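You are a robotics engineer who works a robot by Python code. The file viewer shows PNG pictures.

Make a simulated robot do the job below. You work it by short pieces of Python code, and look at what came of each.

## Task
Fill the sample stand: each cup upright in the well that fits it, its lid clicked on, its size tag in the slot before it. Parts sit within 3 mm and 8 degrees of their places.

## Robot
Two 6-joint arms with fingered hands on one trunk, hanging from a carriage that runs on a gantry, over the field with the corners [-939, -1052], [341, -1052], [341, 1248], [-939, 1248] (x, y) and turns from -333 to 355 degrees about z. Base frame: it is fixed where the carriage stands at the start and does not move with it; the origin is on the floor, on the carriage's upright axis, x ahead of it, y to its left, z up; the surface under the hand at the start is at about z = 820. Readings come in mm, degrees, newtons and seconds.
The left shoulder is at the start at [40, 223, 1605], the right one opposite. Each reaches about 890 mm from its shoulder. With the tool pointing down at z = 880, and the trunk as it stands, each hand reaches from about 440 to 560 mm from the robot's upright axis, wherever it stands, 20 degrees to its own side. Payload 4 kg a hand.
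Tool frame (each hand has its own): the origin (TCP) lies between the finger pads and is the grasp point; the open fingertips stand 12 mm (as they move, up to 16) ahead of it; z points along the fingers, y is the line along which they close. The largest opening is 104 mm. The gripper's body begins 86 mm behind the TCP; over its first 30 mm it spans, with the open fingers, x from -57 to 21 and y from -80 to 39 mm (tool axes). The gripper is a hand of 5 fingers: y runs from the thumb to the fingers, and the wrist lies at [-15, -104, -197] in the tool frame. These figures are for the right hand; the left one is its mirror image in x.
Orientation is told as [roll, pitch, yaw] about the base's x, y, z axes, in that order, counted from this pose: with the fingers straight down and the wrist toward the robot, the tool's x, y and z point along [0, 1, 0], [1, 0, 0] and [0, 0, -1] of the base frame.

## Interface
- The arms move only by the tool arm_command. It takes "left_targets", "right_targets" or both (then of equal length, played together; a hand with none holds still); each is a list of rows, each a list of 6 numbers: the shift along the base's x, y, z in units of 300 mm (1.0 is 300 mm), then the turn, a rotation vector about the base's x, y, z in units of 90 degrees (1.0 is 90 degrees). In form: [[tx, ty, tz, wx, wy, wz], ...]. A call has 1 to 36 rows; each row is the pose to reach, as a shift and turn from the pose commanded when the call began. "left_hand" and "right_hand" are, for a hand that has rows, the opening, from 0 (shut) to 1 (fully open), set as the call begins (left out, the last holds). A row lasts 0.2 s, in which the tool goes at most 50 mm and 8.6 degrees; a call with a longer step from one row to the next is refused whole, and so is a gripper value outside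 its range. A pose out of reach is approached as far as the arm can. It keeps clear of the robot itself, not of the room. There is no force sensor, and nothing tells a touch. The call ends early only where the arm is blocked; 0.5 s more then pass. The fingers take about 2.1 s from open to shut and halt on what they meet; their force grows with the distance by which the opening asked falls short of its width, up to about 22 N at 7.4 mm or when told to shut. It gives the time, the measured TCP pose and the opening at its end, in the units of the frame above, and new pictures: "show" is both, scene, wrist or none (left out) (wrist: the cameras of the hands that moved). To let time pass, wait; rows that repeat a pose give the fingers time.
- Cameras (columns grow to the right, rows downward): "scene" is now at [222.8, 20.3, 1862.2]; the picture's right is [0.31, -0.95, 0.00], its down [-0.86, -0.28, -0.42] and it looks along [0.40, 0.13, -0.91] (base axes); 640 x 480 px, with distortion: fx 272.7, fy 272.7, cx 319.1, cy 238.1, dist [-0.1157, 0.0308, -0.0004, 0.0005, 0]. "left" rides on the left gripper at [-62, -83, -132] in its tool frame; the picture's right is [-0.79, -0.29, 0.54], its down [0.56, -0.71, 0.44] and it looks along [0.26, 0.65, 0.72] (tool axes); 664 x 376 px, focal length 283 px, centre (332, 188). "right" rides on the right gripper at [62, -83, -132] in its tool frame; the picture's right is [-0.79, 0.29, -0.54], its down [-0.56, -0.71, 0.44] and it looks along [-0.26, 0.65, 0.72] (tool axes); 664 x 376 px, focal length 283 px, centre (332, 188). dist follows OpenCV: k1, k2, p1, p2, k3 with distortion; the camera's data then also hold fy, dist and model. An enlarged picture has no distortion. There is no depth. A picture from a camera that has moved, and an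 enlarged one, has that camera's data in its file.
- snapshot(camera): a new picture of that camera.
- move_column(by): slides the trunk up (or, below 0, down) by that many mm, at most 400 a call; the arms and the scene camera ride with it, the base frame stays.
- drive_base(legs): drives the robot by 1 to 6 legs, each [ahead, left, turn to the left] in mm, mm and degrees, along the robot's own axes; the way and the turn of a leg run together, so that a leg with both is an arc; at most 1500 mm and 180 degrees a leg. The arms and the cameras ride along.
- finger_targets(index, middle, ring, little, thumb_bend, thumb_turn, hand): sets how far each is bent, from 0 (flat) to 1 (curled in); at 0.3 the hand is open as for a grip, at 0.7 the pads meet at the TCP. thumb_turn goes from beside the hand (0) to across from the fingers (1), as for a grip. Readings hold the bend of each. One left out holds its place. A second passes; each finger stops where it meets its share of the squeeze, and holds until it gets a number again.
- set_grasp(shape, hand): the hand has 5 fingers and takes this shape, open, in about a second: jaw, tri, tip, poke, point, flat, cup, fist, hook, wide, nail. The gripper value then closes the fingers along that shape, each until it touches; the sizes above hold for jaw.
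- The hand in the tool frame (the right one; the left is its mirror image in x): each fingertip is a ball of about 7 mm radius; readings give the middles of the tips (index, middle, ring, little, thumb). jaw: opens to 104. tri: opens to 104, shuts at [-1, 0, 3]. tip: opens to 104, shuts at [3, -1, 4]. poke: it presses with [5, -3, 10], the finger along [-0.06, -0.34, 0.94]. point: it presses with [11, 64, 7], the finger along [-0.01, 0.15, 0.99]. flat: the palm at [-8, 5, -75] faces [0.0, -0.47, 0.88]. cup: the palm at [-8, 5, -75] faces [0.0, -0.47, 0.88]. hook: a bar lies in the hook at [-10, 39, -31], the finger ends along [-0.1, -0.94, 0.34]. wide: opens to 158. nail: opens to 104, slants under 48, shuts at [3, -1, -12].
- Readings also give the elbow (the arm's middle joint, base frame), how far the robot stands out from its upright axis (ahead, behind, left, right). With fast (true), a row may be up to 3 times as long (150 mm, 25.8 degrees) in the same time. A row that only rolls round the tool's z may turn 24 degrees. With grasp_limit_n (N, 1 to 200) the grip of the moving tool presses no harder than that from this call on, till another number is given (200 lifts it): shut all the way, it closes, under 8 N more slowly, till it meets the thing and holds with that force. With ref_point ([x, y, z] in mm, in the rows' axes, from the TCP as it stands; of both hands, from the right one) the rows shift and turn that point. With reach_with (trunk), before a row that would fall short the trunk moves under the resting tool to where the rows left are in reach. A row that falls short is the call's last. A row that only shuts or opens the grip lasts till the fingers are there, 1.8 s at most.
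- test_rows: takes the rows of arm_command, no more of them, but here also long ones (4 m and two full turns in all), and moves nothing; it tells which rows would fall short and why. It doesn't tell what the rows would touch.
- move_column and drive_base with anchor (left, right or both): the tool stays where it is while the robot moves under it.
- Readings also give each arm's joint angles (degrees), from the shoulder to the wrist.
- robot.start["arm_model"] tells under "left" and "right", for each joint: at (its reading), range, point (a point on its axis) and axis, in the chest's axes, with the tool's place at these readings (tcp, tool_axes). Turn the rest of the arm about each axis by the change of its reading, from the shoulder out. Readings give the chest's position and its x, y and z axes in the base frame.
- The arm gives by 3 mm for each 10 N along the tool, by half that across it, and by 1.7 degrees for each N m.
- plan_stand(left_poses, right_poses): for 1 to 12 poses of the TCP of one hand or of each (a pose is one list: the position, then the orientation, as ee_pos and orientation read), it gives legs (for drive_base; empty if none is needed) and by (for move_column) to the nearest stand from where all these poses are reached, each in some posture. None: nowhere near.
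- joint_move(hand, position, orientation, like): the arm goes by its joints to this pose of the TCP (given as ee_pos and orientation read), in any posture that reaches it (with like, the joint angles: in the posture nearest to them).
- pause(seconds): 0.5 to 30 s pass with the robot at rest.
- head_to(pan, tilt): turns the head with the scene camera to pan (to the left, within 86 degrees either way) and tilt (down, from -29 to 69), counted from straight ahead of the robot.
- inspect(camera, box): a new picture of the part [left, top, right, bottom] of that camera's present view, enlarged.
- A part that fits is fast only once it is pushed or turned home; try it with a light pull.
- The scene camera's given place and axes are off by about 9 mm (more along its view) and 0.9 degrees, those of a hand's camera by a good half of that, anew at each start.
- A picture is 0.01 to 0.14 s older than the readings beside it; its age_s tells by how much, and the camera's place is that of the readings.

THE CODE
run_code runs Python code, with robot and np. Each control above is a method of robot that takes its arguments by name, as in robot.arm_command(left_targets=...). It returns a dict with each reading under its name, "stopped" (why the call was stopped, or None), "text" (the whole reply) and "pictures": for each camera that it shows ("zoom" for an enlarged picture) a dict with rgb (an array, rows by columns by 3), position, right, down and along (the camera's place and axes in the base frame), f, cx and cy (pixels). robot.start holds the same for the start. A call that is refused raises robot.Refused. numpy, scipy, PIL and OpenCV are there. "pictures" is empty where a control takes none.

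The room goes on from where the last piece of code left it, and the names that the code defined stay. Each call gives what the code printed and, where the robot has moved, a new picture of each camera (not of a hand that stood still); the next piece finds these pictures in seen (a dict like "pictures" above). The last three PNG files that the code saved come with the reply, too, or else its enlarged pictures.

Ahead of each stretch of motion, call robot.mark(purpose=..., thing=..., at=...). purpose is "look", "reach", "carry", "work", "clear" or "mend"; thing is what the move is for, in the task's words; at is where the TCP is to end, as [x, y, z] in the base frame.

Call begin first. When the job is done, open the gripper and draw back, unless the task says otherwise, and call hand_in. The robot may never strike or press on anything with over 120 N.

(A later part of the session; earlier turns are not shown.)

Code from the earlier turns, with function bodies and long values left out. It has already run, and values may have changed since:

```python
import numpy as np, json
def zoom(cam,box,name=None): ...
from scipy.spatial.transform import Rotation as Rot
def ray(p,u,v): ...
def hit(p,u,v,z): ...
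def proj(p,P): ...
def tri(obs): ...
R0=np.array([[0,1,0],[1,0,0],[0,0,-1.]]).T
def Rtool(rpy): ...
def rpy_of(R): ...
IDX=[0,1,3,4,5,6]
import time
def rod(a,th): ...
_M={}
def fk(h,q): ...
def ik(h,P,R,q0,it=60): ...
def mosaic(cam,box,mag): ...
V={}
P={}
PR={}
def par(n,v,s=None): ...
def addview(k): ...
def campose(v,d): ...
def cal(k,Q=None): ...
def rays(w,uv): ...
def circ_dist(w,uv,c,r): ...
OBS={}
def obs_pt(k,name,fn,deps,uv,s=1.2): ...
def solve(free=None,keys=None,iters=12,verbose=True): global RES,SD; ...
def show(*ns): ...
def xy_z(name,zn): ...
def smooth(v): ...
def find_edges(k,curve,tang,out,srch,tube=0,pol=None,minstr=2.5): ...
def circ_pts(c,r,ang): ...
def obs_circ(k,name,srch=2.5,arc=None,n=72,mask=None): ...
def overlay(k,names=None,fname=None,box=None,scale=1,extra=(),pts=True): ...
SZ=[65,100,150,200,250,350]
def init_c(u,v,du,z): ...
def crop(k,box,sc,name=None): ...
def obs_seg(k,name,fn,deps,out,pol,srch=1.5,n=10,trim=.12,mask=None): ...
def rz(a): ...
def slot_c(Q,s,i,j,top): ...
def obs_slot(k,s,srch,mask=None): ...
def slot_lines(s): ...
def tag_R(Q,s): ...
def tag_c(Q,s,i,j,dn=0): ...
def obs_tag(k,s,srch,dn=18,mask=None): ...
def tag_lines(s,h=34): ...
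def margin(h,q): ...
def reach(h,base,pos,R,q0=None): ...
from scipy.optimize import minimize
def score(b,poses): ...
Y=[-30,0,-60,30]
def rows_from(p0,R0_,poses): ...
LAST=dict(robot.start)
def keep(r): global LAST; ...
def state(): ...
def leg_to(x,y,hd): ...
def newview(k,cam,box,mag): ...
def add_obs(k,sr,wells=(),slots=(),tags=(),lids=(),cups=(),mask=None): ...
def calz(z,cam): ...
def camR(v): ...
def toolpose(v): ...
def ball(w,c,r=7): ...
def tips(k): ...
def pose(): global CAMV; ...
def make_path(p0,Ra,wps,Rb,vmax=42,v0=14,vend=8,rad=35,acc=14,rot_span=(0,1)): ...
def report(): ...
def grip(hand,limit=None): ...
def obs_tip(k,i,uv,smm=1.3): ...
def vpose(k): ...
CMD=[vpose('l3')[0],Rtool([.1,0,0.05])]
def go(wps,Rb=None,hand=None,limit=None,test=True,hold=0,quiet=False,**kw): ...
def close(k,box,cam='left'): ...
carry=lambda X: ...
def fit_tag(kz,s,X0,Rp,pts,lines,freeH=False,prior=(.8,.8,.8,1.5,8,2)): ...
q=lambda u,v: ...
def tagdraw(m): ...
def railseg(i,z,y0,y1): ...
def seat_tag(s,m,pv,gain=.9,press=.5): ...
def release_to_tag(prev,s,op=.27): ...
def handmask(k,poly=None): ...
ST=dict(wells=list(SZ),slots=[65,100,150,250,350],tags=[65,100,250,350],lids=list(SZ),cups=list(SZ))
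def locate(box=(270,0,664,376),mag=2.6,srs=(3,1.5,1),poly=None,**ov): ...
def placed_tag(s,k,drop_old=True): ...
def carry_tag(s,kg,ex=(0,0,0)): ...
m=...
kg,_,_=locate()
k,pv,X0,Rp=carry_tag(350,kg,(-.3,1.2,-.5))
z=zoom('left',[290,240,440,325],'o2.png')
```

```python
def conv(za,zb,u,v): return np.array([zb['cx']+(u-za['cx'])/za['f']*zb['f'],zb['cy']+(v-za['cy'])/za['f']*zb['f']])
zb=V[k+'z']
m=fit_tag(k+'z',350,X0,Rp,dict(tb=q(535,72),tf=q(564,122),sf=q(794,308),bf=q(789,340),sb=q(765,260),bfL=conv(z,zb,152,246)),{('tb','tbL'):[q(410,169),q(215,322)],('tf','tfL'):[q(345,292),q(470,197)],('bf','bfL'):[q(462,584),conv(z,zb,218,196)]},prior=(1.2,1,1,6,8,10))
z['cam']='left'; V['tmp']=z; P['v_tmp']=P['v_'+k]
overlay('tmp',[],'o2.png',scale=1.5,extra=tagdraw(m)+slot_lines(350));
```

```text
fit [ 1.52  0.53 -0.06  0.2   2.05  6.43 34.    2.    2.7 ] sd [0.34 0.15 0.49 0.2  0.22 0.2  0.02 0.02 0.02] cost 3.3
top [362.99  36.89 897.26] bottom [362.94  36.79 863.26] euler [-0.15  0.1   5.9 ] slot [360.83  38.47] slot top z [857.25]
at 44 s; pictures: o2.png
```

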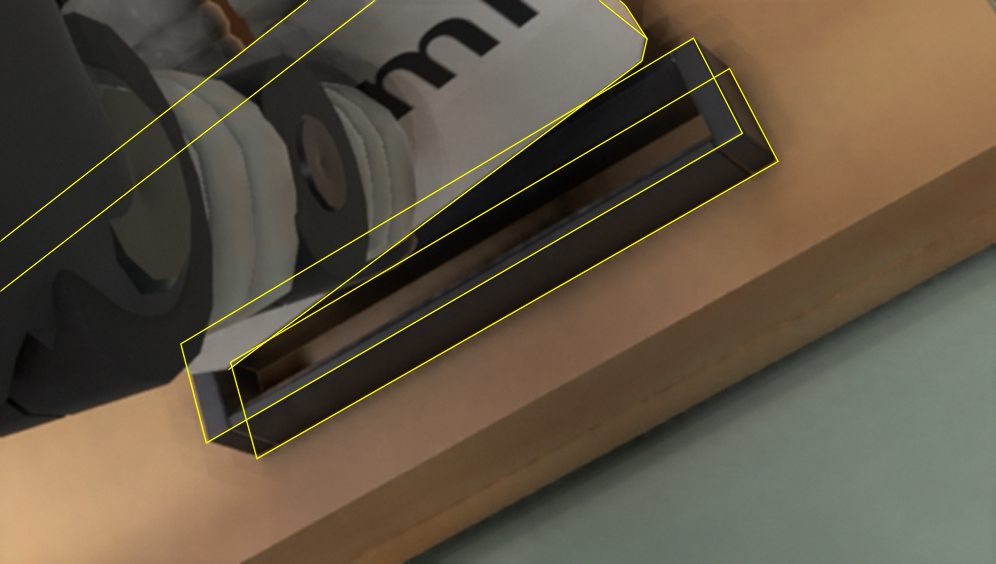

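```python
def seat_tag(s,m,pv,gain=1.,press=.5):
    D=Rot.from_rotvec(Rot.from_matrix(rz(P['Syaw'][0])@m['R'].T).as_rotvec()*gain).as_matrix()
    off=D@(m['bot']-pv); err=CMD[0]-pv
    tgt=lambda z:np.r_[P[f'S{s}'],z]-off+err
    top=P['zs'][0]+P['Sh'][0]; p0,Ra=CMD; Rb=D@Ra
    zsq=[top+3.5,top+2,top-.5,top-3.5,top-6.5,P['zs'][0]-press]
    path=[((p0+2*tgt(top+4))/3,Rot.from_rotvec(Rot.from_matrix(D).as_rotvec()*.65).as_matrix()@Ra)]+[(tgt(z),Rb) for z in zsq]
    keep(robot.arm_command(left_targets=rows_from(p0,Ra,path))); CMD[:]=path[-1]; print('cmd',CMD[0],rpy_of(CMD[1])); report()
seat_tag(350,m,pv)
z=zoom('left',[285,215,435,300],'o1.png')
```

```text
cmd [359.38  36.94 877.24] [-0.34 -2.09 -6.56]
t 46.0 tcp [359.77  36.6  876.59] rpy [-0.65 -2.   -6.64] read [359.8, 37.0, 876.1] open 0.4 tips [[-5.1, 7.2, 3.9], [10.3, 5.3, 3.9], [26.9, -5.0, -66.2], [43.1, -7.3, -70.4], [0.2, -7.0, 2.8]]
at 46 s; pictures: scene, left, o1.png
```

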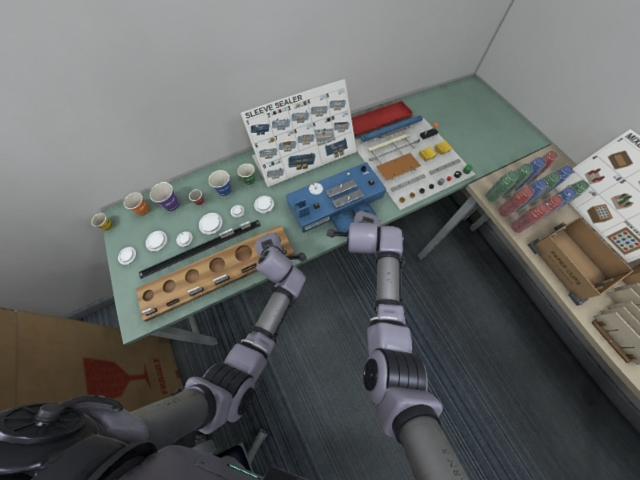

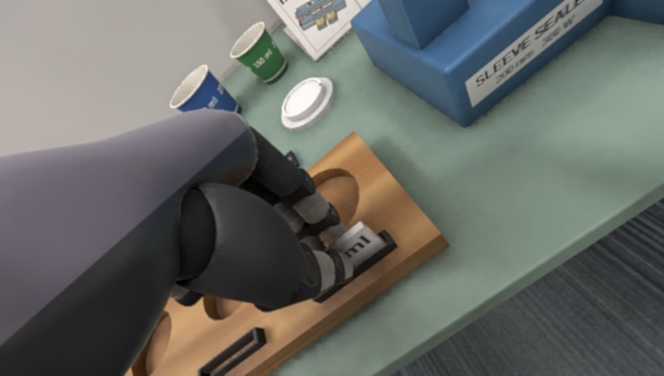

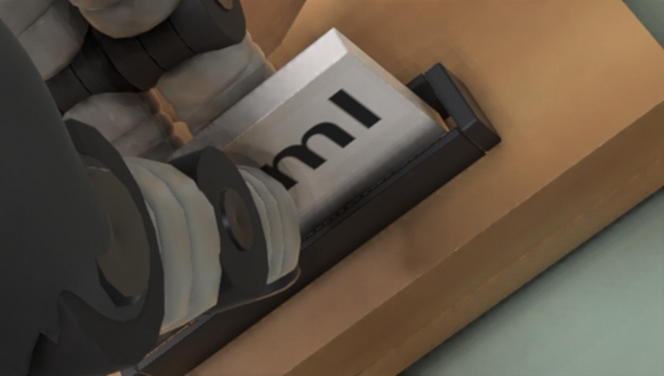

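```python
release_to_tag(350,250); grip(0,10)
ST['slots']=[100,250]; ST['tags']=[100]
assert LAST['left_opening']<3
kg,_,_=locate()
k,pv,X0,Rp=carry_tag(250,kg,(.8,.2,-.5))
close(k,[305,216,415,278]); overlay(k+'z',[],'o1.png',scale=1.6); z=zoom('left',[290,240,440,325],'o2.png')
```

```text
10 rows; cmd [527.15 174.59 855.43] [-0.  0.  0.]
t 49.9 tcp [527.63 174.12 854.42] rpy [-0.45  0.07 -0.36] read [526.4, 175.7, 854.4] open 29.3 tips [[-6.9, 21.2, 4.1], [9.7, 21.1, 4.5], [26.2, -6.7, -55.0], [41.9, -9.9, -62.4], [-0.2, -21.8, 3.2]]
t 51.6 tcp [527.52 174.47 854.5 ] rpy [-0.43  0.03 -0.37] read [526.3, 176.0, 854.5] open 1.6 tips [[-5.5, 6.0, 3.2], [10.2, 5.4, 3.9], [26.1, -6.9, -57.4], [41.7, -8.7, -63.4], [-0.4, -9.2, 3.0]]
iters 4 rms 0.48 n 227 worst [(('l11', 'lidbot65'), 0.7), (('l11', 'lidtop65'), 0.7), (('l11', 'dome65'), 0.7), (('l11', 'rim250'), 0.5), (('l11', 'dome200'), 0.5)]
l11 vis [527.46 175.5  855.21] [-0.42  0.04 -0.41] vis-cmd [ 0.31  0.91 -0.22] vis-read [ 1.16 -0.5   0.71] sd [0.16 0.14 0.16]
9 rows; cmd [361.14 144.99 891.83] [-0.5  -2.   -0.33]
t 53.8 tcp [360.06 143.02 891.7 ] rpy [-0.64 -1.94 -0.38] read [358.5, 143.2, 890.7] open 1.2 tips [[-6.0, 7.6, 2.8], [9.7, 4.7, 5.0], [26.8, -5.4, -64.9], [43.3, -8.2, -70.0], [-1.5, -7.6, 1.6]]
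iters 4 rms 0.56 n 353 worst [(('l12', 'lidbot65'), 1.6), (('l12', 'lidtop200'), 1.0), (('l12', 'lidtop65'), 0.7), (('l12', 'dome200'), 0.5), (('l12', 'lidbot200'), 0.5)]
l12 vis [360.5  143.97 892.39] [-0.55 -1.94 -0.34] vis-cmd [-0.64 -1.02  0.56] vis-read [2.   0.77 1.69] sd [0.16 0.13 0.18]
at 54 s; pictures: scene, left, o1.png, o2.png
```

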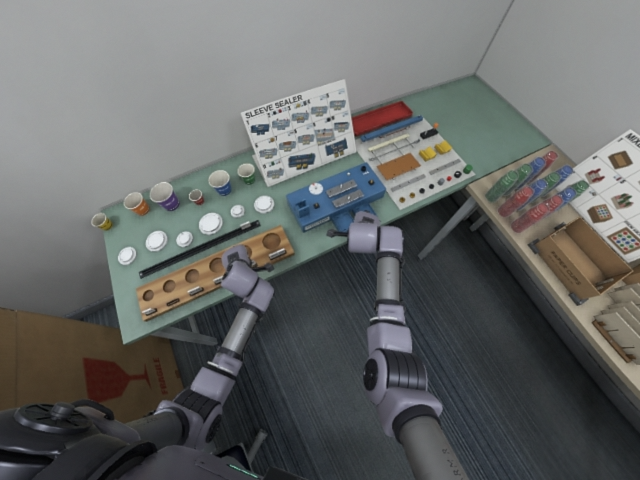

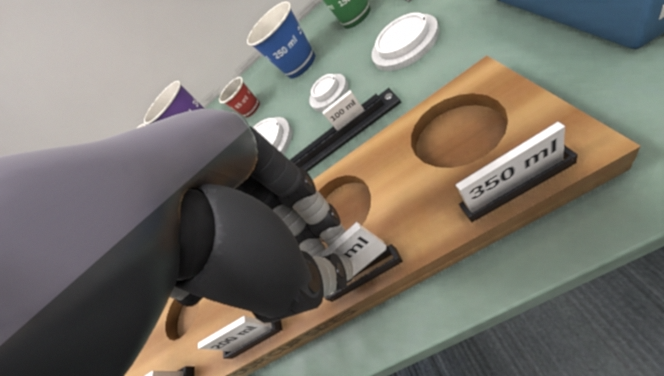

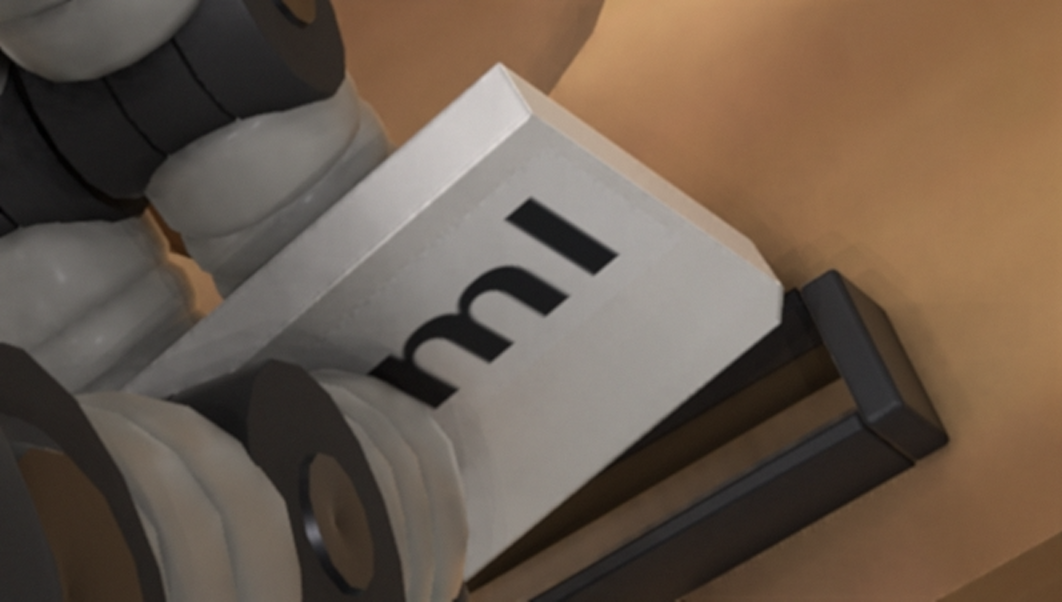

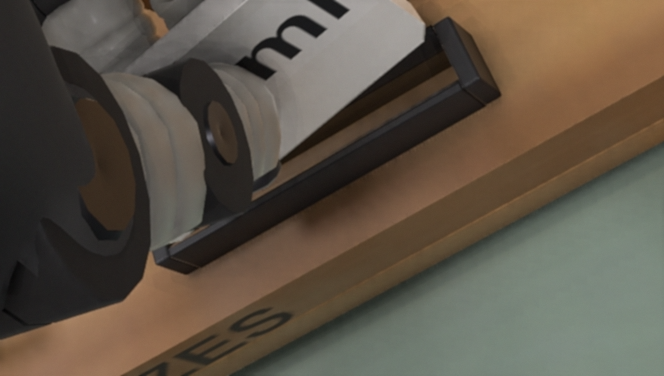

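```python
placed_tag(350,k)
m=fit_tag(k+'z',250,X0,Rp,dict(tb=q(500,63),tf=q(531,113),sf=q(784,289),bf=q(780,323),sb=q(752,242)),{('tb','tbL'):[q(392,155),q(226,298),q(125,388)],('tf','tfL'):[q(335,286),q(240,370)],('bf','bfL'):[q(468,578),q(630,448)]},prior=(1.2,1,1,4,8,12))
overlay(k+'z',[],'o2.png',scale=1,extra=tagdraw(m)+slot_lines(250));
```

```text
placed tag 350 top - ideal [ 0.69  0.63 -0.47] yaw,lean [-0.19 -0.31] sd [0.4  0.17 0.7 ]
fit [ 0.01  0.14  0.11 -2.19  2.49  8.15 34.    2.    2.7 ] sd [0.55 0.24 0.79 0.22 0.29 0.29 0.02 0.02 0.02] cost 3.0
top [359.17 144.41 899.38] bottom [359.1  143.11 865.4 ] euler [-2.15  0.43  8.13] slot [361.43 146.27] slot top z [857.25]
at 54 s; pictures: o2.png
```

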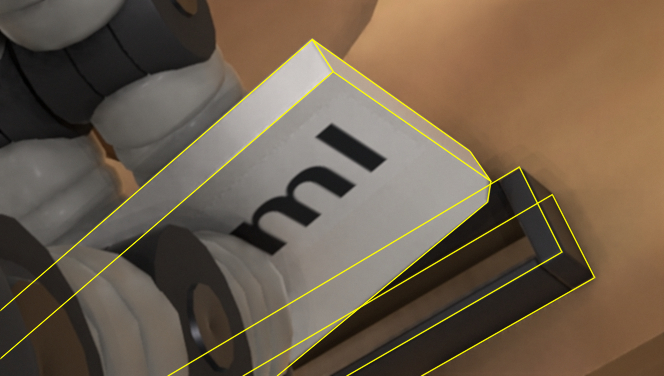

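```python
seat_tag(250,m,pv)
z=zoom('left',[285,215,435,300],'o1.png')
```

```text
cmd [363.37 146.92 873.95] [ 1.69 -2.11 -8.88]
t 55.6 tcp [365.03 146.27 875.51] rpy [ 1.18 -2.16 -9.08] read [363.3, 146.2, 873.6] open 0.0 tips [[-5.2, 5.7, 3.9], [9.9, 4.6, 3.5], [26.7, -3.8, -65.0], [43.3, -8.2, -70.0], [0.5, -8.1, 3.0]]
at 56 s; pictures: scene, left, o1.png
```

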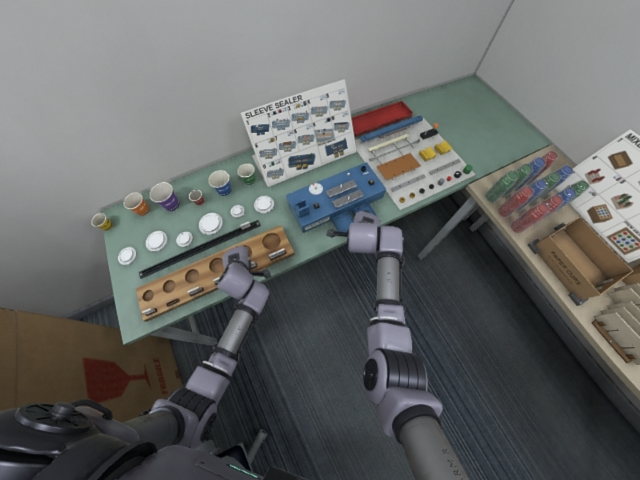

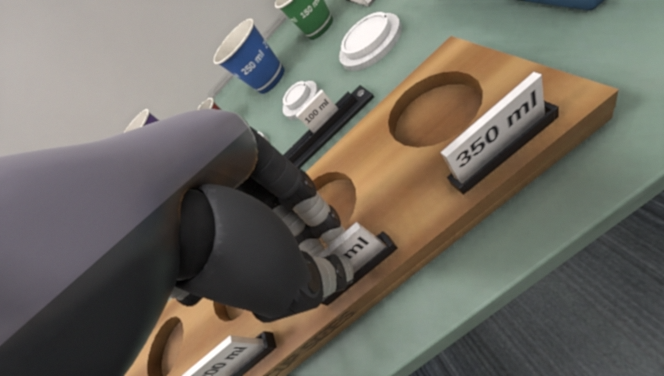

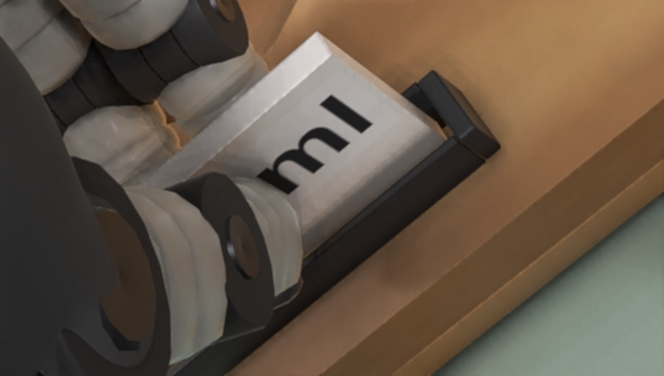

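```python
release_to_tag(250,100); grip(0,10)
ST['slots']=[100]; ST['tags']=[]
assert LAST['left_opening']<3
kg,pg,Rg=locate()
s=100; S=P[f'S{s}']; p=CMD[0].copy(); off=P[f'T{s}']-pg
h=np.array([S[0]-off[0]-1,S[1]-off[1]-1,P['zs'][0]+P['Sh'][0]+7+34-off[2]])
robot.mark(purpose='carry',thing='100 ml size tag',at=[float(h[0]),float(h[1]),float(h[2]-16)])
go([[p[0],p[1],928],[h[0],h[1],928],h],[-.5,-2,P['Syaw'][0]],rad=[28,22],v0=8,rot_span=(.3,.9))
k,pv,R=locate(); X0=(P['T100']-pg)@Rg@R.T+pv; Rp=R@Rg.T@tag_R(P,s)
close(k,[305,220,415,282]); overlay(k+'z',[],'o1.png',scale=1.6);
```

```text
9 rows; cmd [527.31  99.65 855.22] [-0.  0.  0.]
t 59.5 tcp [526.23  97.59 854.48] rpy [-0.08  0.02 -0.36] read [526.8, 99.2, 853.4] open 27.3 tips [[-7.1, 20.4, 3.7], [9.4, 21.5, 4.7], [26.3, -7.3, -55.0], [42.0, -10.4, -62.0], [0.0, -22.1, 2.5]]
t 61.4 tcp [526.34  97.67 854.34] rpy [-0.09 -0.02 -0.36] read [526.9, 99.2, 853.3] open 0.0 tips [[-6.2, 5.7, 3.3], [10.0, 5.8, 4.6], [25.6, -6.5, -60.4], [41.5, -9.6, -66.3], [-0.2, -8.4, 3.3]]
iters 4 rms 0.43 n 156 worst [(('l13', 'lidtop200'), 0.6), (('l13', 'well350'), 0.6), (('l13', 'lidbot200'), 0.5), (('l13', 'dome200'), 0.5), (('l13', 'dome65'), 0.4)]
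l13 vis [527.53  99.75 854.22] [-0.07 -0.02 -0.35] vis-cmd [ 0.23  0.1  -1.  ] vis-read [0.63 0.55 0.92] sd [0.18 0.19 0.13]
14 rows; cmd [362.98 423.71 890.56] [-0.5  -2.   -0.33]
t 64.6 tcp [363.01 423.48 891.54] rpy [-0.86 -2.05 -0.28] read [363.3, 423.0, 891.3] open 0.1 tips [[-6.2, 5.7, 3.3], [10.1, 5.7, 3.6], [27.0, -5.2, -66.3], [42.6, -7.1, -69.7], [-0.2, -8.4, 3.3]]
iters 4 rms 0.54 n 327 worst [(('l14', 'lidtop250'), 0.9), (('l14', 'dome100'), 0.9), (('l14', 'lidtop100'), 0.9), (('l14', 'domein100'), 0.4), (('l14', 'dome350'), 0.4)]
l14 vis [363.8  423.66 891.7 ] [-0.81 -2.03 -0.32] vis-cmd [ 0.82 -0.05  1.14] vis-read [0.5  0.66 0.4 ] sd [0.14 0.14 0.14]
at 65 s; pictures: scene, left, o1.png
```

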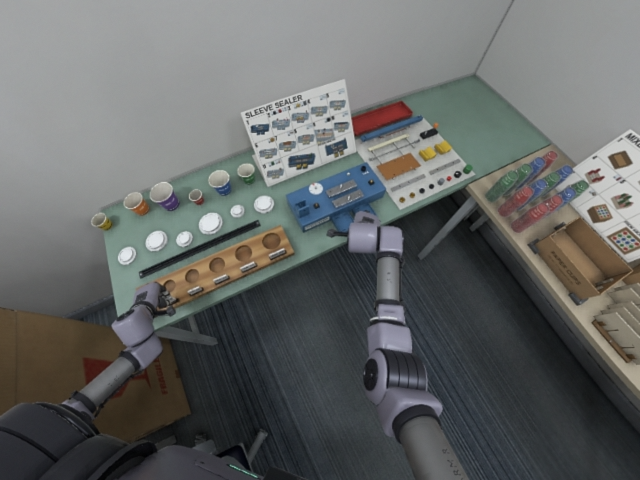

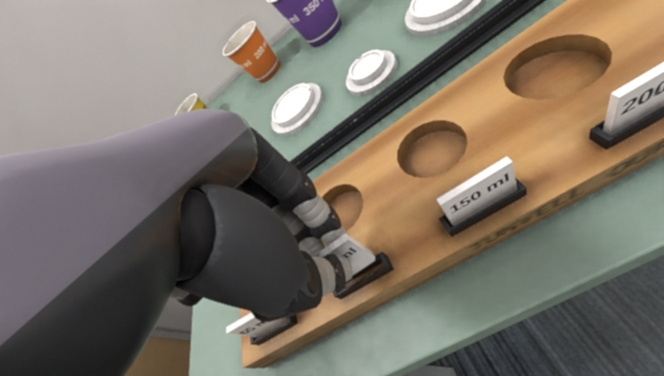

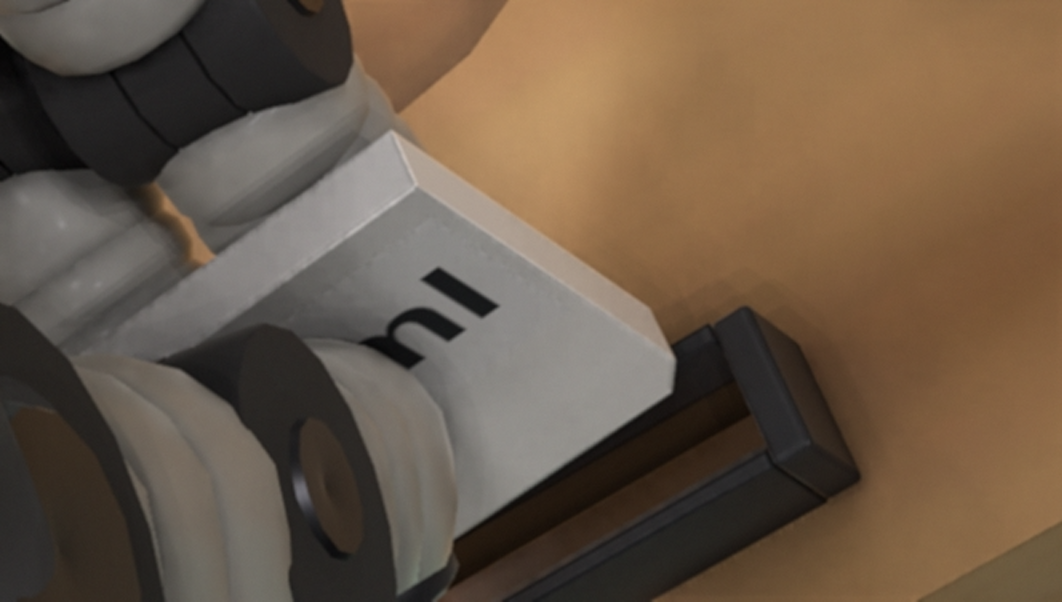

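```python
placed_tag(150,k)
m=fit_tag(k+'z',100,X0,Rp,dict(tb=q(393,129),tf=q(416,186),sf=q(676,358),bf=q(671,393),sb=q(650,307)),{('tb','tbL'):[q(215,258),q(90,348)],('tf','tfL'):[q(270,291),q(200,341)],('bf','bfL'):[q(456,537)]},prior=(1.2,1,1,4,8,12))
assert np.linalg.norm(m['bot'][:2]-P['S100'])<4
seat_tag(100,m,pv)
z=zoom('left',[285,215,435,300],'o1.png')
```

```text
placed tag 150 top - ideal [ 0.58 -1.06 -0.12] yaw,lean [-0.24 -0.04] sd [0.42 0.12 0.73]
fit [ 0.45  0.41  0.09 -0.36  3.05  3.24 34.    2.    2.7 ] sd [0.54 0.29 0.8  0.24 0.27 0.33 0.02 0.02 0.02] cost 2.2
top [362.95 425.27 899.44] bottom [362.32 424.62 865.45] euler [-1.03  1.12  3.26] slot [362.96 425.81] slot top z [857.25]
cmd [363.04 424.33 872.62] [ 0.6  -3.06 -3.98]
t 66.4 tcp [363.15 423.92 872.42] rpy [ 0.32 -3.23 -4.11] read [362.8, 424.6, 873.5] open 0.1 tips [[-6.2, 5.7, 3.3], [10.1, 5.7, 3.6], [27.0, -5.2, -66.3], [42.6, -7.1, -69.7], [-0.2, -8.4, 3.3]]
at 66 s; pictures: scene, left, o1.png
```

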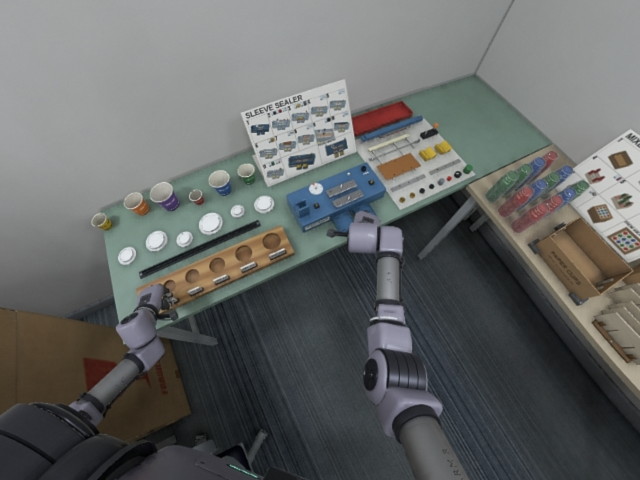

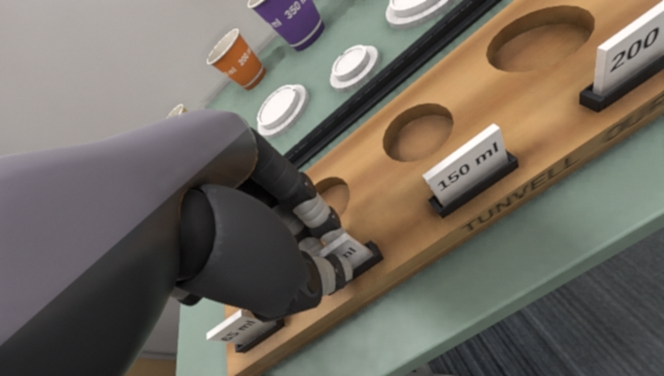

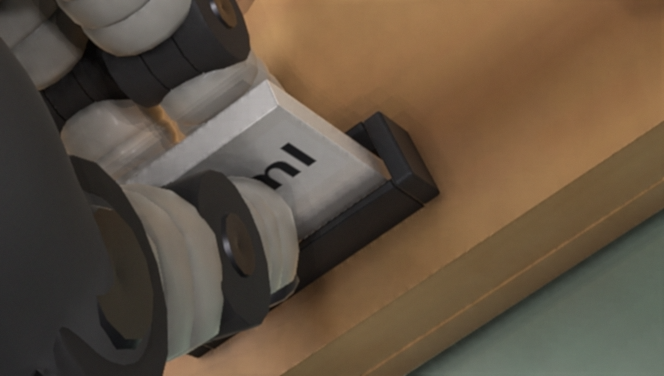

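```python
t=time.time()
keys=[q_ for q_ in OBS if not(str(q_[1]).startswith('tag') ) and not (str(q_[1])[:4]=='slot' and q_[1][-1] in 'lr' and q_[0] not in('s0','s1','l0','l1'))]
for s in SZ: PR[f'Tl{s}']=(P[f'Tl{s}'].copy(),np.array([.02]))
solve(keys=keys,iters=6); print(time.time()-t)
show('m_left','m_scene','zt','zs','lh1','lh2','ldr','Wd')
for s in SZ: print(s,'C',P[f'C{s}'],'h',P[f'Ch{s}'],'rim r',P[f'Cr{s}']+1.3,'base r',P[f'Cb{s}'],'W',P[f'W{s}'],P[f'Wr{s}'],'L',P[f'L{s}'],P[f'Lr{s}'])
ws=cal('s0'); print('table back edge',hit(ws,295,52,P['zt'][0]),hit(ws,1000,250,P['zt'][0]),'left edge',hit(ws,60,462,P['zt'][0]))
w=cal('l3'); c=proj(w,np.r_[P['L100'],830])[0]
overlay('l3',[],'o1.png',box=[c[0]-180,c[1]-130,c[0]+180,c[1]+130],scale=2.8,extra=[circ_pts(np.r_[P['L100'],P['zt']+h],P['Lr100'][0]-dr,np.linspace(2.2,3.2,20))[0] for h,dr in[(0,0),(7.7,0),(7.7,9.15),(10,9.15),(17.1,9.15)]]);
```

```text
iters 6 rms 0.54 n 7829 worst [(('r0', 'base65'), 3.9), (('l0', 'slot65b'), 2.5), (('s0', 'base200'), 1.9), (('l12', 'lidbot65'), 1.6), (('s0', 'dome150'), 1.6)]
8.524407863616943
m_left [-1.32 -4.71  4.55  0.06  0.32 -0.04] +- [0.55 0.51 0.99 0.04 0.04 0.05]
m_scene [ 0.24 -0.92 -6.8  -0.28  0.1  -0.55] +- [0.93 0.94 1.36 0.05 0.06 0.07]
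zt [821.22] +- [0.97]
zs [847.54] +- [0.96]
lh1 [7.71] +- [0.05]
lh2 [17.19] +- [0.05]
ldr [9.12] +- [0.02]
Wd [13.89] +- [0.15]
65 C [731.65 232.81] h [46.04] rim r [25.82] base r [17.63] W [426.67 503.41] [20.5] L [612.06 106.96] [27.66]
100 C [800.77 614.72] h [53.85] rim r [29.77] base r [20.57] W [426.24 425.43] [23.33] L [590.11 331.85] [31.64]
150 C [736.53  12.69] h [65.02] rim r [33.83] base r [23.17] W [425.66 339.46] [25.83] L [625.91 556.99] [35.7]
200 C [803.94 460.22] h [73.11] rim r [37.23] base r [25.58] W [425.04 245.98] [28.3] L [594.1    2.05] [39.13]
250 C [736.53 122.68] h [77.14] rim r [40.81] base r [28.13] W [424.38 145.51] [30.87] L [633.69 435.86] [42.67]
350 C [771.68 341.96] h [90.98] rim r [44.76] base r [30.68] W [423.66  37.54] [33.25] L [608.4 220.3] [46.63]
table back edge [891.87 631.34 821.22] [893.11  37.17 821.22] left edge [504.68 634.05 821.22]
at 66 s; pictures: o1.png
```

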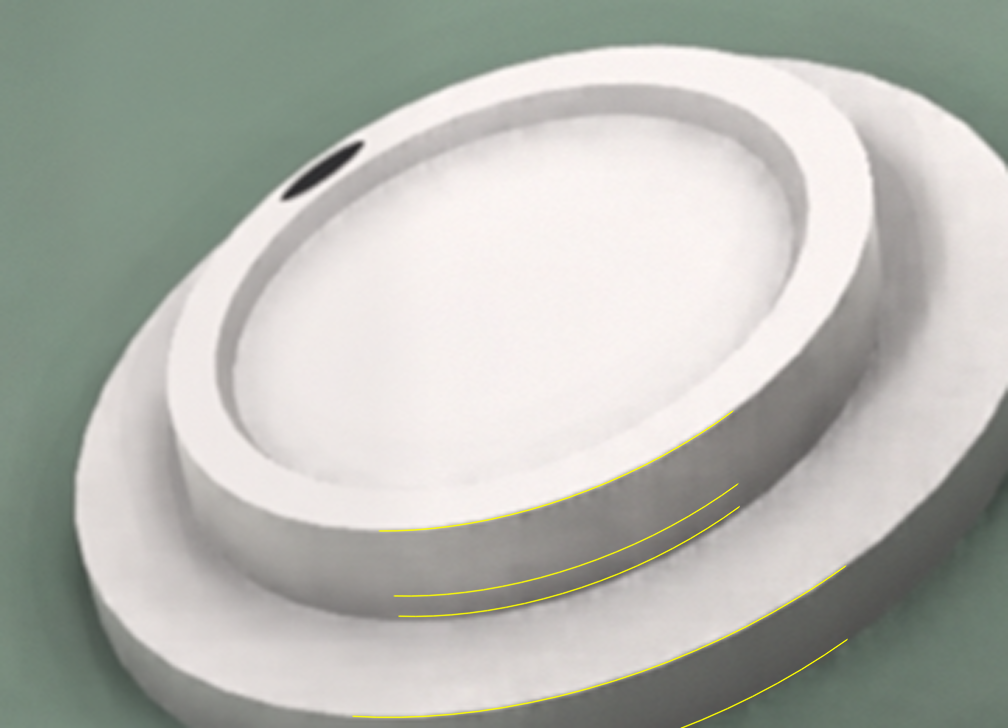

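```python
zt=P['zt'][0]; zs=P['zs'][0]
def cup_poses(s):
    h=P[f'Ch{s}'][0]; zg=zt+h-4; C=P[f'C{s}']; W=P[f'W{s}']
    return [((*C,zg),Y),((*C,zg+50),Y),((*W,zg+12),YW),((*W,zg+60),YW)]
Y=[-20,0,-40,20,-60,40]; YW=[-20,0,-40,20]
t=time.time()
for grp in([100,200],[100,200,350,65],[350,65,250,150],[250,150]):
  ps=sum([cup_poses(s) for s in grp],[]); ym=np.mean([p[0][1] for p in ps])
  for hd in(-30,-45):
    for cz in(1400,1481):
        sh=rz(hd)@np.array([40,223,0])
        r=minimize(lambda x:-score((x[0]-sh[0],x[1]-sh[1],hd,cz),ps),[150,ym],method='Nelder-Mead',options=dict(initial_simplex=[[150,ym],[110,ym],[150,ym+40]],maxfev=22))
        print(grp,hd,cz,(r.x-sh[:2]).round(),round(-r.fun,1))
print(time.time()-t)
```

```text
[100, 200] -30 1400 [ 22. 231.] 9.5
[100, 200] -30 1481 [135. 181.] 6.6
[100, 200] -45 1400 [-27. 332.] 16.6
[100, 200] -45 1481 [ 34. 307.] 10.7
[100, 200, 350, 65] -30 1400 [-31. 164.] -86.1
[100, 200, 350, 65] -30 1481 [ 12. 158.] -84.5
[100, 200, 350, 65] -45 1400 [-47. 301.] -27.3
[100, 200, 350, 65] -45 1481 [ -2. 283.] -40.9
[350, 65, 250, 150] -30 1400 [-92.  57.] -45.6
[350, 65, 250, 150] -30 1481 [21. 79.] 0.7
[350, 65, 250, 150] -45 1400 [-70. 107.] -143.5
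[350, 65, 250, 150] -45 1481 [ -9. 217.] -34.5
[250, 150] -30 1400 [-30.  61.] 14.6
[250, 150] -30 1481 [47. 85.] 18.3
[250, 150] -45 1400 [-36. 166.] 12.0
[250, 150] -45 1481 [ 22. 154.] 15.2
70.37402105331421
at 66 s; pictures: none, as the robot has not moved
```

```python
def rodv(a,th):
    K=np.array([[0,-a[2],a[1]],[a[2],0,-a[0]],[-a[1],a[0],0]]); return np.eye(3)+np.sin(th)[:,None,None]*K+(1-np.cos(th))[:,None,None]*(K@K)
def ikv(Pt,Rt,q0,h='left',it=40):
    ax,pt,at,tcp,TA,rg=_M[h]; N=len(Pt); q=np.tile(np.array(q0,float),(N,1))
    for k in range(it):
        R=np.tile(np.eye(3),(N,1,1)); t=np.zeros((N,3)); ps=[];as_=[]
        for i in IDX:
            ps.append(R@pt[i]+t); as_.append(R@ax[i]); Ri=rodv(ax[i],np.radians(q[:,i]-at[i])); t=np.einsum('nij,nj->ni',R,pt[i]-Ri@pt[i])+t; R=R@Ri
        p=R@tcp+t; r=R@TA; ps=np.stack(ps,1); a=np.stack(as_,1)
        e=np.c_[Pt-p,200*Rot.from_matrix(Rt@r.transpose(0,2,1)).as_rotvec()]
        J=np.concatenate([np.cross(a,p[:,None]-ps),200*a],2)
        dq=np.degrees(np.linalg.solve(J@J.transpose(0,2,1)+25*np.eye(6),(J@e[...,None])))[...,0]; dq*=np.minimum(1,15/np.abs(dq).max(1))[:,None]
        q[:,IDX]+=dq; q[:,3]=q[:,3].clip(2,160)
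    mm=np.minimum(q-rg[:,0],rg[:,1]-q); mm[:,3]=np.minimum(mm[:,3],(q[:,3]-18)*.7); m=np.minimum(mm[:,IDX].min(1),np.abs(q[:,5])-12); er=np.linalg.norm(e,axis=1)
    return np.where(er<1,m,-12-er*.3),q
gx=np.arange(50,851,40.); gy=np.arange(-50,851,40.); gz=np.arange(-700,-299,80.); gyaw=np.arange(-45,91,15.)
G=np.stack(np.meshgrid(gx,gy,gz,gyaw,indexing='ij'),-1).reshape(-1,4); t=time.time()
Rt=Rot.from_euler('z',G[:,3:4],degrees=True).as_matrix()@R0
mg,_=ikv(G[:,:3],Rt,[0,20,0,90,20,-60,0],it=30); print(len(G),time.time()-t)
from scipy.interpolate import RegularGridInterpolator as RGI
MAP=RGI((gx,gy,gz,gyaw),mg.reshape(len(gx),len(gy),len(gz),len(gyaw)),bounds_error=False,fill_value=-99)
def search(ps,hds,czs,top=1):
    out=[]
    bx,by=np.meshgrid(np.arange(-200,200,15.),np.arange(-100,450,15.)); bx=bx.ravel(); by=by.ravel()
    for hd in hds:
        for cz in czs:
            m=np.full(len(bx),99.)
            for p,yaws in ps:
                rel=np.c_[p[0]-bx,p[1]-by,np.full(len(bx),p[2]-cz)]@rz(hd)
                m=np.minimum(m,np.max([MAP(np.c_[rel,np.full(len(bx),y-hd)]) for y in yaws],0))
            i=np.argmax(m); out.append((round(float(m[i]),1),int(bx[i]),int(by[i]),hd,cz))
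    return sorted(out,reverse=True)[:top]
for grp in(SZ,[100,200,350,65],[350,65,250,150],[200,350,65,250,150],[100,200,65],[350,250,150]):
    print(grp,search(sum([cup_poses(s) for s in grp],[]),(-30,-37,-45,-52),(1320,1360,1400,1440,1481),4))
```

```text
28980 6.899022102355957
[65, 100, 150, 200, 250, 350] [(-2.2, 10, 290, -52, 1440), (-4.2, 40, 275, -52, 1481), (-6.0, 10, 305, -52, 1400), (-6.2, -5, 335, -52, 1360)]
[100, 200, 350, 65] [(4.1, -80, 395, -52, 1360), (2.8, -80, 440, -52, 1320), (2.0, -50, 395, -52, 1400), (1.9, -20, 320, -52, 1440)]
[350, 65, 250, 150] [(1.1, 25, -40, -30, 1481), (-0.9, 25, 260, -52, 1481), (-2.1, 25, 200, -45, 1481), (-2.2, 10, 290, -52, 1440)]
[200, 350, 65, 250, 150] [(-0.9, 25, 260, -52, 1481), (-2.1, 25, 200, -45, 1481), (-2.2, 10, 290, -52, 1440), (-3.6, 25, 140, -37, 1481)]
[100, 200, 65] [(14.7, -35, 395, -52, 1400), (12.3, -5, 380, -52, 1440), (12.2, -20, 335, -45, 1400), (11.6, -50, 440, -52, 1360)]
[350, 250, 150] [(11.5, 25, 20, -30, 1481), (11.5, -20, 200, -52, 1440), (11.1, 10, 65, -37, 1481), (10.8, 10, 170, -52, 1481)]
at 66 s; pictures: none, as the robot has not moved
```

```python
def lid_poses(s):
    h=P[f'Ch{s}'][0]; L=P[f'L{s}']; W=P[f'W{s}']; zl=zs-14+h+16
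    return [((*L,zt+20),Y),((*L,zt+100),Y),((*W,zl),YW),((*W,zl+35),YW)]
for hd in(-45,-50):
  for cz in(1400,1440):
    print(hd,cz,'A',search(sum([cup_poses(s) for s in[100,200,65]],[]),[hd],[cz]),'B',search(sum([cup_poses(s) for s in[350,250,150]],[]),[hd],[cz]),'lids',search(sum([lid_poses(s) for s in SZ],[]),[hd],[cz]))
state(); print(LAST['right_ee_pos'],LAST['right_joint angles'])
for d in([0,0,160],[-40,0,160],[-60,-20,180]):
    print(d,robot.test_rows(right_targets=[[*(np.array(d)*f/300),0,0,0] for f in(.25,.5,.75,1)])['text'][:150])
```

```text
-45 1400 A [(12.2, -20, 335, -45, 1400)] B [(9.3, -35, 170, -45, 1400)] lids [(1.0, -65, 305, -45, 1400)]
-45 1440 A [(9.8, 10, 320, -45, 1440)] B [(10.0, -20, 155, -45, 1440)] lids [(-0.3, -35, 275, -45, 1440)]
-50 1400 A [(14.6, -35, 380, -50, 1400)] B [(9.4, -35, 215, -50, 1400)] lids [(2.1, -50, 335, -50, 1400)]
-50 1440 A [(11.3, 10, 350, -50, 1440)] B [(10.9, -20, 185, -50, 1440)] lids [(2.9, -35, 305, -50, 1440)]
t 66.4 L [362.8, 424.6, 873.5] [0.4, -3.0, -4.0] open 0.1 base [-175.9, 209.6, -45.3] chest z 1481.4 q [-39.7, 33.9, 0.0, 89.3, -23.2, -30.1, 86.8]
[273.6, -216.4, 942.5] [30.7, -17.2, 0.0, 51.5, 156.5, 47.3, -165.5]
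[0, 0, 160] right hand would fall short: row 1, 2, 3, 4 (row 1: the arm would meet the robot's body; short by 33.0 mm and 0.0 degrees; no clear posture reaches th
[-40, 0, 160] right hand would fall short: row 1, 2, 3, 4 (row 1: the arm would meet the robot's body; short by 36.0 mm and 0.0 degrees; no clear posture reaches th
[-60, -20, 180] right hand would fall short: row 1, 2, 3, 4 (row 1: the arm would meet the robot's body; short by 41.0 mm and 0.0 degrees; the last pose is in reach w
at 66 s; pictures: scene
```

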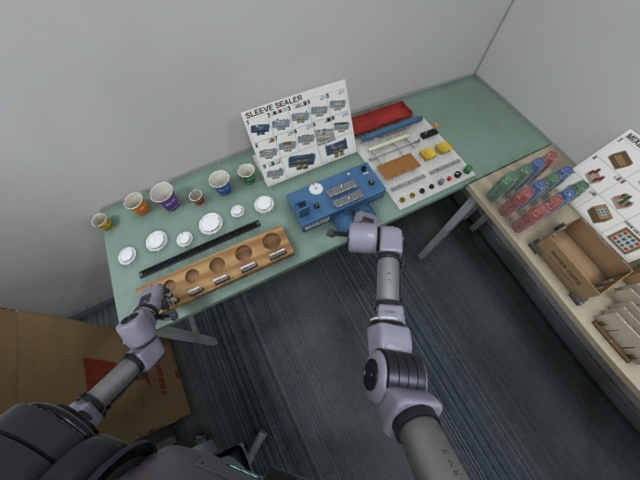

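```python
B=rz(-45.3); qr=LAST['right_joint angles']
for d,rv in[([0,-60,160],[0,0,0]),([0,-100,160],[0,0,0]),([40,-60,170],[0,0,0]),([0,-120,170],[0,0,15]),([-40,-150,170],[0,0,20]),([40,-100,190],[0,-25,0])]:
    dw=B@np.array(d,float); rw=B@np.array(rv,float)
    qq,e=ik('right',np.array([622.5,18.3,-538])+d,Rot.from_rotvec(rv,degrees=True).as_matrix()@R0,qr)
    print(d,rv,qq.round(),round(e,1),robot.test_rows(right_targets=[[*(dw*f/300),*(rw*f/90)] for f in np.linspace(1/6,1,6)])['text'][:110])
```

```text
[0, -60, 160] [0, 0, 0] [  28.  -15.    0.   85.  164.   77. -172.] 23.1 right hand would fall short: row 1, 2, 3, 4, 5, 6 (row 1: the arm would meet the robot's body; short by 14.0 m
[0, -100, 160] [0, 0, 0] [  28.   -9.    0.   88.  164.   78. -172.] 38.9 right hand would fall short: row 3, 4, 5, 6 (row 3: joint 6 at its end (1 is at the shoulder); short by 31.0 m
[40, -60, 170] [0, 0, 0] [  36.  -13.    0.   74.  164.   74. -172.] 16.8 right hand would fall short: row 4, 5, 6 (row 4: joint 4, 6 at its end (1 is at the shoulder); short by 22.0 m
[0, -120, 170] [0, 0, 15] [  27.   -2.    0.   91.  164.   78. -172.] 134.0 right hand would fall short: row 2, 3, 4, 5, 6 (row 2: joint 6 at its end (1 is at the shoulder); short by 37.
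[-40, -150, 170] [0, 0, 20] [  20.    6.    0.  104.  164.   81. -172.] 191.0 right hand would fall short: row 1, 2, 3, 4, 5, 6 (row 1: joint 6 at its end (1 is at the shoulder); short by 
[40, -100, 190] [0, -25, 0] [  21.  -10.    0.   92.  164.   51. -172.] 29.3 right hand would fall short: row 1, 2, 3, 4, 5, 6 (row 1: the arm would meet the robot's body; short by 26.0 m
at 66 s; pictures: scene
```

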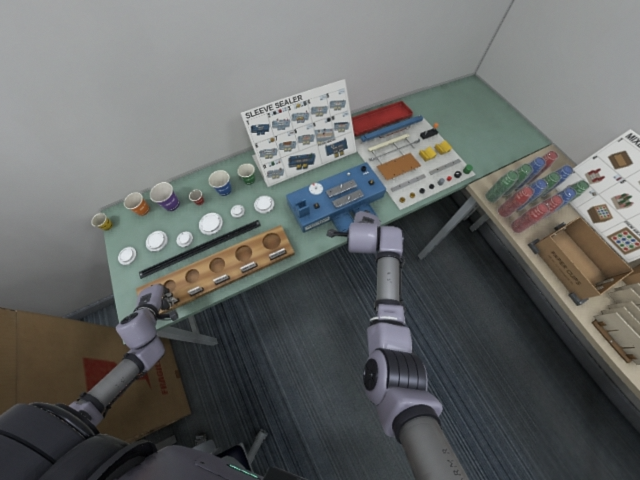

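```python
def right_rows(qt,n):
    q0=np.array(LAST['right_joint angles']); B=rz(LAST['robot x, y, heading'][2]); p0,Ra,_,_=fk('right',q0); rows=[]
    for f in np.linspace(0,1,n+1)[1:]:
        g=f*f*(3-2*f)*.5+.5*f; p,R,_,_=fk('right',q0+(np.array(qt)-q0)*g)
        rows.append([*(B@(p-p0)/300),*(B@Rot.from_matrix(R@Ra.T).as_rotvec(degrees=True)/90)])
    return [list(map(float,r)) for r in rows],p,R
for qt in([32,-3,0,85,156,65,-165],[36,-6,0,78,156,62,-165],[25,0,0,95,156,70,-165]):
    rows,p,R=right_rows(qt,9); st=np.diff(np.vstack([np.zeros(6),rows]),axis=0)
    print(qt,p.round(),rpy_of(R).round(),'steps',(np.linalg.norm(st[:,:3],axis=1).max()*300).round(),(np.linalg.norm(st[:,3:],axis=1).max()*90).round(1),[(rz(-45)@p+b).round() for b in([-20,335,1400],[-35,170,1400])],robot.test_rows(right_targets=rows)['text'][:110])
```

```text
[32, -3, 0, 85, 156, 65, -165] [ 699. -197. -337.] [ -7. -18. -16.] steps 43.0 3.6 [array([ 335., -299., 1063.]), array([ 320., -464., 1063.])] every row is in reach
right fingertips at the last pose, as now bent (base frame): [[210.0, -467.0, 1158.0], [
[36, -6, 0, 78, 156, 62, -165] [ 721. -159. -335.] [ -5. -18. -14.] steps 40.0 3.3 [array([ 378., -287., 1065.]), array([ 363., -452., 1065.])] every row is in reach
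right fingertips at the last pose, as now bent (base frame): [[255.0, -454.0, 1159.0], [
[25, 0, 0, 95, 156, 70, -165] [ 653. -233. -350.] [ -9. -17. -19.] steps 45.0 3.9 [array([ 277., -291., 1050.]), array([ 262., -456., 1050.])] every row is in reach
right fingertips at the last pose, as now bent (base frame): [[150.0, -461.0, 1143.0], [
at 66 s; pictures: scene
```

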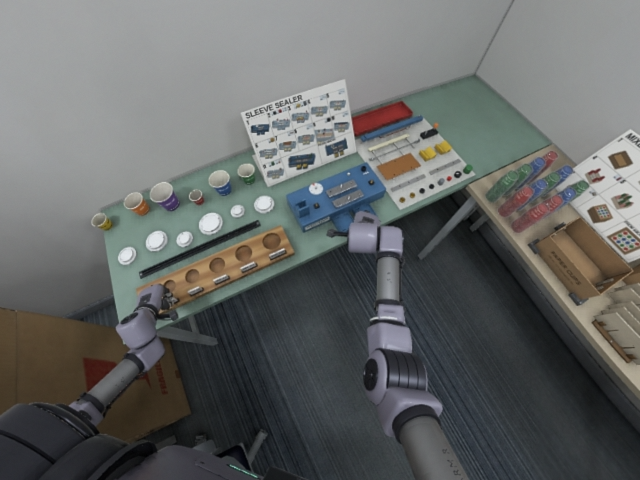

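```python
for hd in(-45.3,-52):
  for cz in(1481,):
    print(hd,cz,'A',search(sum([cup_poses(s) for s in[100,200,65]],[]),[hd],[cz]),'B',search(sum([cup_poses(s) for s in[350,250,150]],[]),[hd],[cz]),'lids',search(sum([lid_poses(s) for s in SZ],[]),[hd],[cz]))
def table(b,ps):
    for p,yaws in ps:
        B=rz(b[2]); Pt=np.tile(B.T@(np.array(p)-[b[0],b[1],b[3]]),(len(yaws),1)); ys=sorted(yaws)
        m,qq=ikv(Pt,np.array([B.T@Rtool([0,0,y]) for y in ys]),[0,20,0,90,20,-60,0]); i=np.argmax(m)
        print(np.round(p),dict(zip(ys,m.round().astype(int).tolist())),qq[i].round(),'elbow',(B@fk('left',qq[i])[2][2]+[b[0],b[1],b[3]]).round())
print('B'); table((20,150,-45.3,1481),sum([cup_poses(s)[::2] for s in[350,250,150]],[]))
print('A'); table((45,295,-45.3,1481),sum([cup_poses(s)[::2] for s in[100,200,65]],[]))
print('A'); table((-20,335,-45.3,1400),sum([cup_poses(s)[::2] for s in[100,200,65]],[]))
```

```text
-45.3 1481 A [(9.5, 55, 290, -45.3, 1481)] B [(10.5, 10, 125, -45.3, 1481)] lids [(5.0, -35, 230, -45.3, 1481)]
-52 1481 A [(11.0, 40, 335, -52, 1481)] B [(10.8, 10, 170, -52, 1481)] lids [(5.3, -20, 290, -52, 1481)]
B
[772. 342. 908.] {-60: 9, -40: 24, -20: 19, 0: 25, 20: 31, 40: 27} [  1.  36.   0.  62.   3. -48.  68.] elbow [ 377.  396. 1204.]
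[424.  38. 920.] {-40: 8, -20: 3, 0: 0, 20: -2} [-20. -15.   0. 108. -15. -51.   1.] elbow [  84.  275. 1158.]
[737. 123. 894.] {-60: 28, -40: 30, -20: 30, 0: 29, 20: 24, 40: 16} [ 12.  20.   0.  63.   6. -42.  24.] elbow [ 361.  291. 1172.]
[424. 146. 906.] {-40: 24, -20: 17, 0: 12, 20: 8} [-33.   1.   0. 114.  -4. -45.   8.] elbow [  98.  396. 1175.]
[737.  13. 882.] {-60: 13, -40: 18, -20: 16, 0: 11, 20: -2, 40: -19} [ 28.  13.   0.  44.  17. -37.  -7.] elbow [ 393.  201. 1201.]
[426. 339. 894.] {-40: -1, -20: 10, 0: 14, 20: 19} [-47.  14.   0. 108. -33. -55.  94.] elbow [ 107.  497. 1232.]
A
[801. 615. 871.] {-60: -50, -40: -33, -20: -17, 0: 9, 20: 15, 40: 11} [  3.  41.   0.  39.  16. -27.  56.] elbow [ 423.  553. 1224.]
[426. 425. 883.] {-40: 11, -20: 17, 0: 20, 20: 24} [-42.   1.   0. 106. -41. -55.  87.] elbow [  91.  573. 1203.]
[804. 460. 890.] {-60: -17, -40: 21, -20: 19, 0: 24, 20: 25, 40: 20} [  8.  32.   0.  54.  -2. -46.  67.] elbow [ 410.  502. 1196.]
[425. 246. 902.] {-40: 13, -20: 7, 0: 3, 20: 1} [-30. -10.   0. 112. -10. -45.   2.] elbow [  90.  482. 1171.]
[732. 233. 863.] {-60: 26, -40: 26, -20: 26, 0: 25, 20: 19, 40: 10} [ 14.  18.   0.  60.  22. -38.  -6.] elbow [ 384.  423. 1171.]
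[427. 503. 875.] {-40: -14, -20: 7, 0: 12, 20: 16} [-50.  13.   0. 104. -37. -50. 100.] elbow [ 118.  646. 1242.]
A
[801. 615. 871.] {-60: -48, -40: -27, -20: 8, 0: 18, 20: 18, 40: 12} [ 10.  49.   0.  44.  41. -34.  18.] elbow [ 398.  597. 1181.]
[426. 425. 883.] {-40: 18, -20: 21, 0: 23, 20: 25} [-32.   5.   0. 119. -31. -74.  74.] elbow [  76.  596. 1094.]
[804. 460. 890.] {-60: -21, -40: 19, -20: 26, 0: 26, 20: 23, 40: 15} [ 17.  37.   0.  55.  16. -47.  34.] elbow [ 392.  533. 1148.]
[425. 246. 902.] {-40: 16, -20: 8, 0: 4, 20: 2} [-17.  -7.   0. 119.  -8. -65.   2.] elbow [  86.  486. 1065.]
[732. 233. 863.] {-60: 22, -40: 27, -20: 27, 0: 23, 20: 16, 40: 1} [ 26.  20.   0.  57.  22. -48.  -7.] elbow [ 370.  424. 1123.]
[427. 503. 875.] {-40: 1, -20: 7, 0: 13, 20: 21} [-45.  21.   0. 120. -24. -68.  90.] elbow [ 110.  698. 1153.]
at 66 s; pictures: none, as the robot has not moved
```

```python
def emu(b,p,yaw):
    cur=LAST['robot x, y, heading']; d=np.array([cur[0]-b[0],cur[1]-b[1],0]); tgt=np.array(p)+d
    t=robot.test_rows(left_targets=rows_from(CMD[0],CMD[1],[(np.array([430,350,950.]),Rtool([0,0,-10])),(tgt,Rtool([0,0,yaw]))]))['text']
    B=rz(cur[2]); qq,e=ik('left',B.T@(np.array(p)-[b[0],b[1],1481]),B.T@Rtool([0,0,yaw]),[0,20,0,90,20,-60,0])
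    print(b,p,yaw,qq.round(),t.split('\n')[0][:130])
for b,L in[((5,110),[((424,38,920),-30),((424,38,975),-30),((772,342,908),-15),((737,13,882),-30),((426,339,894),0)]),
           ((45,280),[((425,246,902),-30),((425,246,960),-30),((801,615,871),10),((427,503,875),5),((427,503,930),5)]),
           ((-60,195),[((424,38,940),-35),((424,38,975),-35),((626,557,840),10),((594,2,840),-35),((427,503,895),10),((427,503,930),10)])]:
    for p,y in L: emu(b,p,y)
```

```text
(5, 110) (424, 38, 920) -30 [-23. -11.   0. 109. -19. -50.  15.] every row is in reach
(5, 110) (424, 38, 975) -30 [-22. -13.   0. 120. -19. -60.  10.] left hand would fall short: row 2 (row 2: the arm would meet the robot's body; short by 10.0 mm and 1.0 degrees; the last pose is 
(5, 110) (772, 342, 908) -15 [ -1.  46.   0.  57.  46. -29.   9.] every row is in reach
(5, 110) (737, 13, 882) -30 [ 26.  15.   0.  46.  10. -36.   7.] every row is in reach
(5, 110) (426, 339, 894) 0 [-56.  29.   0. 104. -34. -36.  98.] every row is in reach
(45, 280) (425, 246, 902) -30 [-31. -11.   0. 111. -20. -43.  16.] left hand would fall short: row 2 (row 2: the arm would meet the robot's body; short by 4.0 mm and 0.0 degrees; the last pose is i
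(45, 280) (425, 246, 960) -30 [-32. -15.   0. 123. -18. -53.   9.] left hand would fall short: row 2 (row 2: the arm would meet the robot's body; short by 16.0 mm and 1.0 degrees; the last pose is 
(45, 280) (801, 615, 871) 10 [  3.  44.   0.  37.  33. -22.  32.] every row is in reach
(45, 280) (427, 503, 875) 5 [-55.  19.   0. 102. -40. -37.  99.] every row is in reach
(45, 280) (427, 503, 930) 5 [-62.  25.   0. 114. -36. -44.  99.] every row is in reach
(-60, 195) (424, 38, 940) -35 [ -5. -10.   0.  99. -16. -57.  10.] every row is in reach
(-60, 195) (424, 38, 975) -35 [ -5. -11.   0. 105. -16. -63.   8.] every row is in reach
(-60, 195) (626, 557, 840) 10 [-14.  42.   0.  46.  21. -15.  53.] every row is in reach
(-60, 195) (594, 2, 840) -35 [ 28.   4.   0.  36.  -5. -27.  14.] every row is in reach
(-60, 195) (427, 503, 895) 10 [-59.  44.   0.  94. -28. -35. 119.] every row is in reach
(-60, 195) (427, 503, 930) 10 [-66.  55.   0. 101. -29. -39. 131.] every row is in reach
at 66 s; pictures: scene
```

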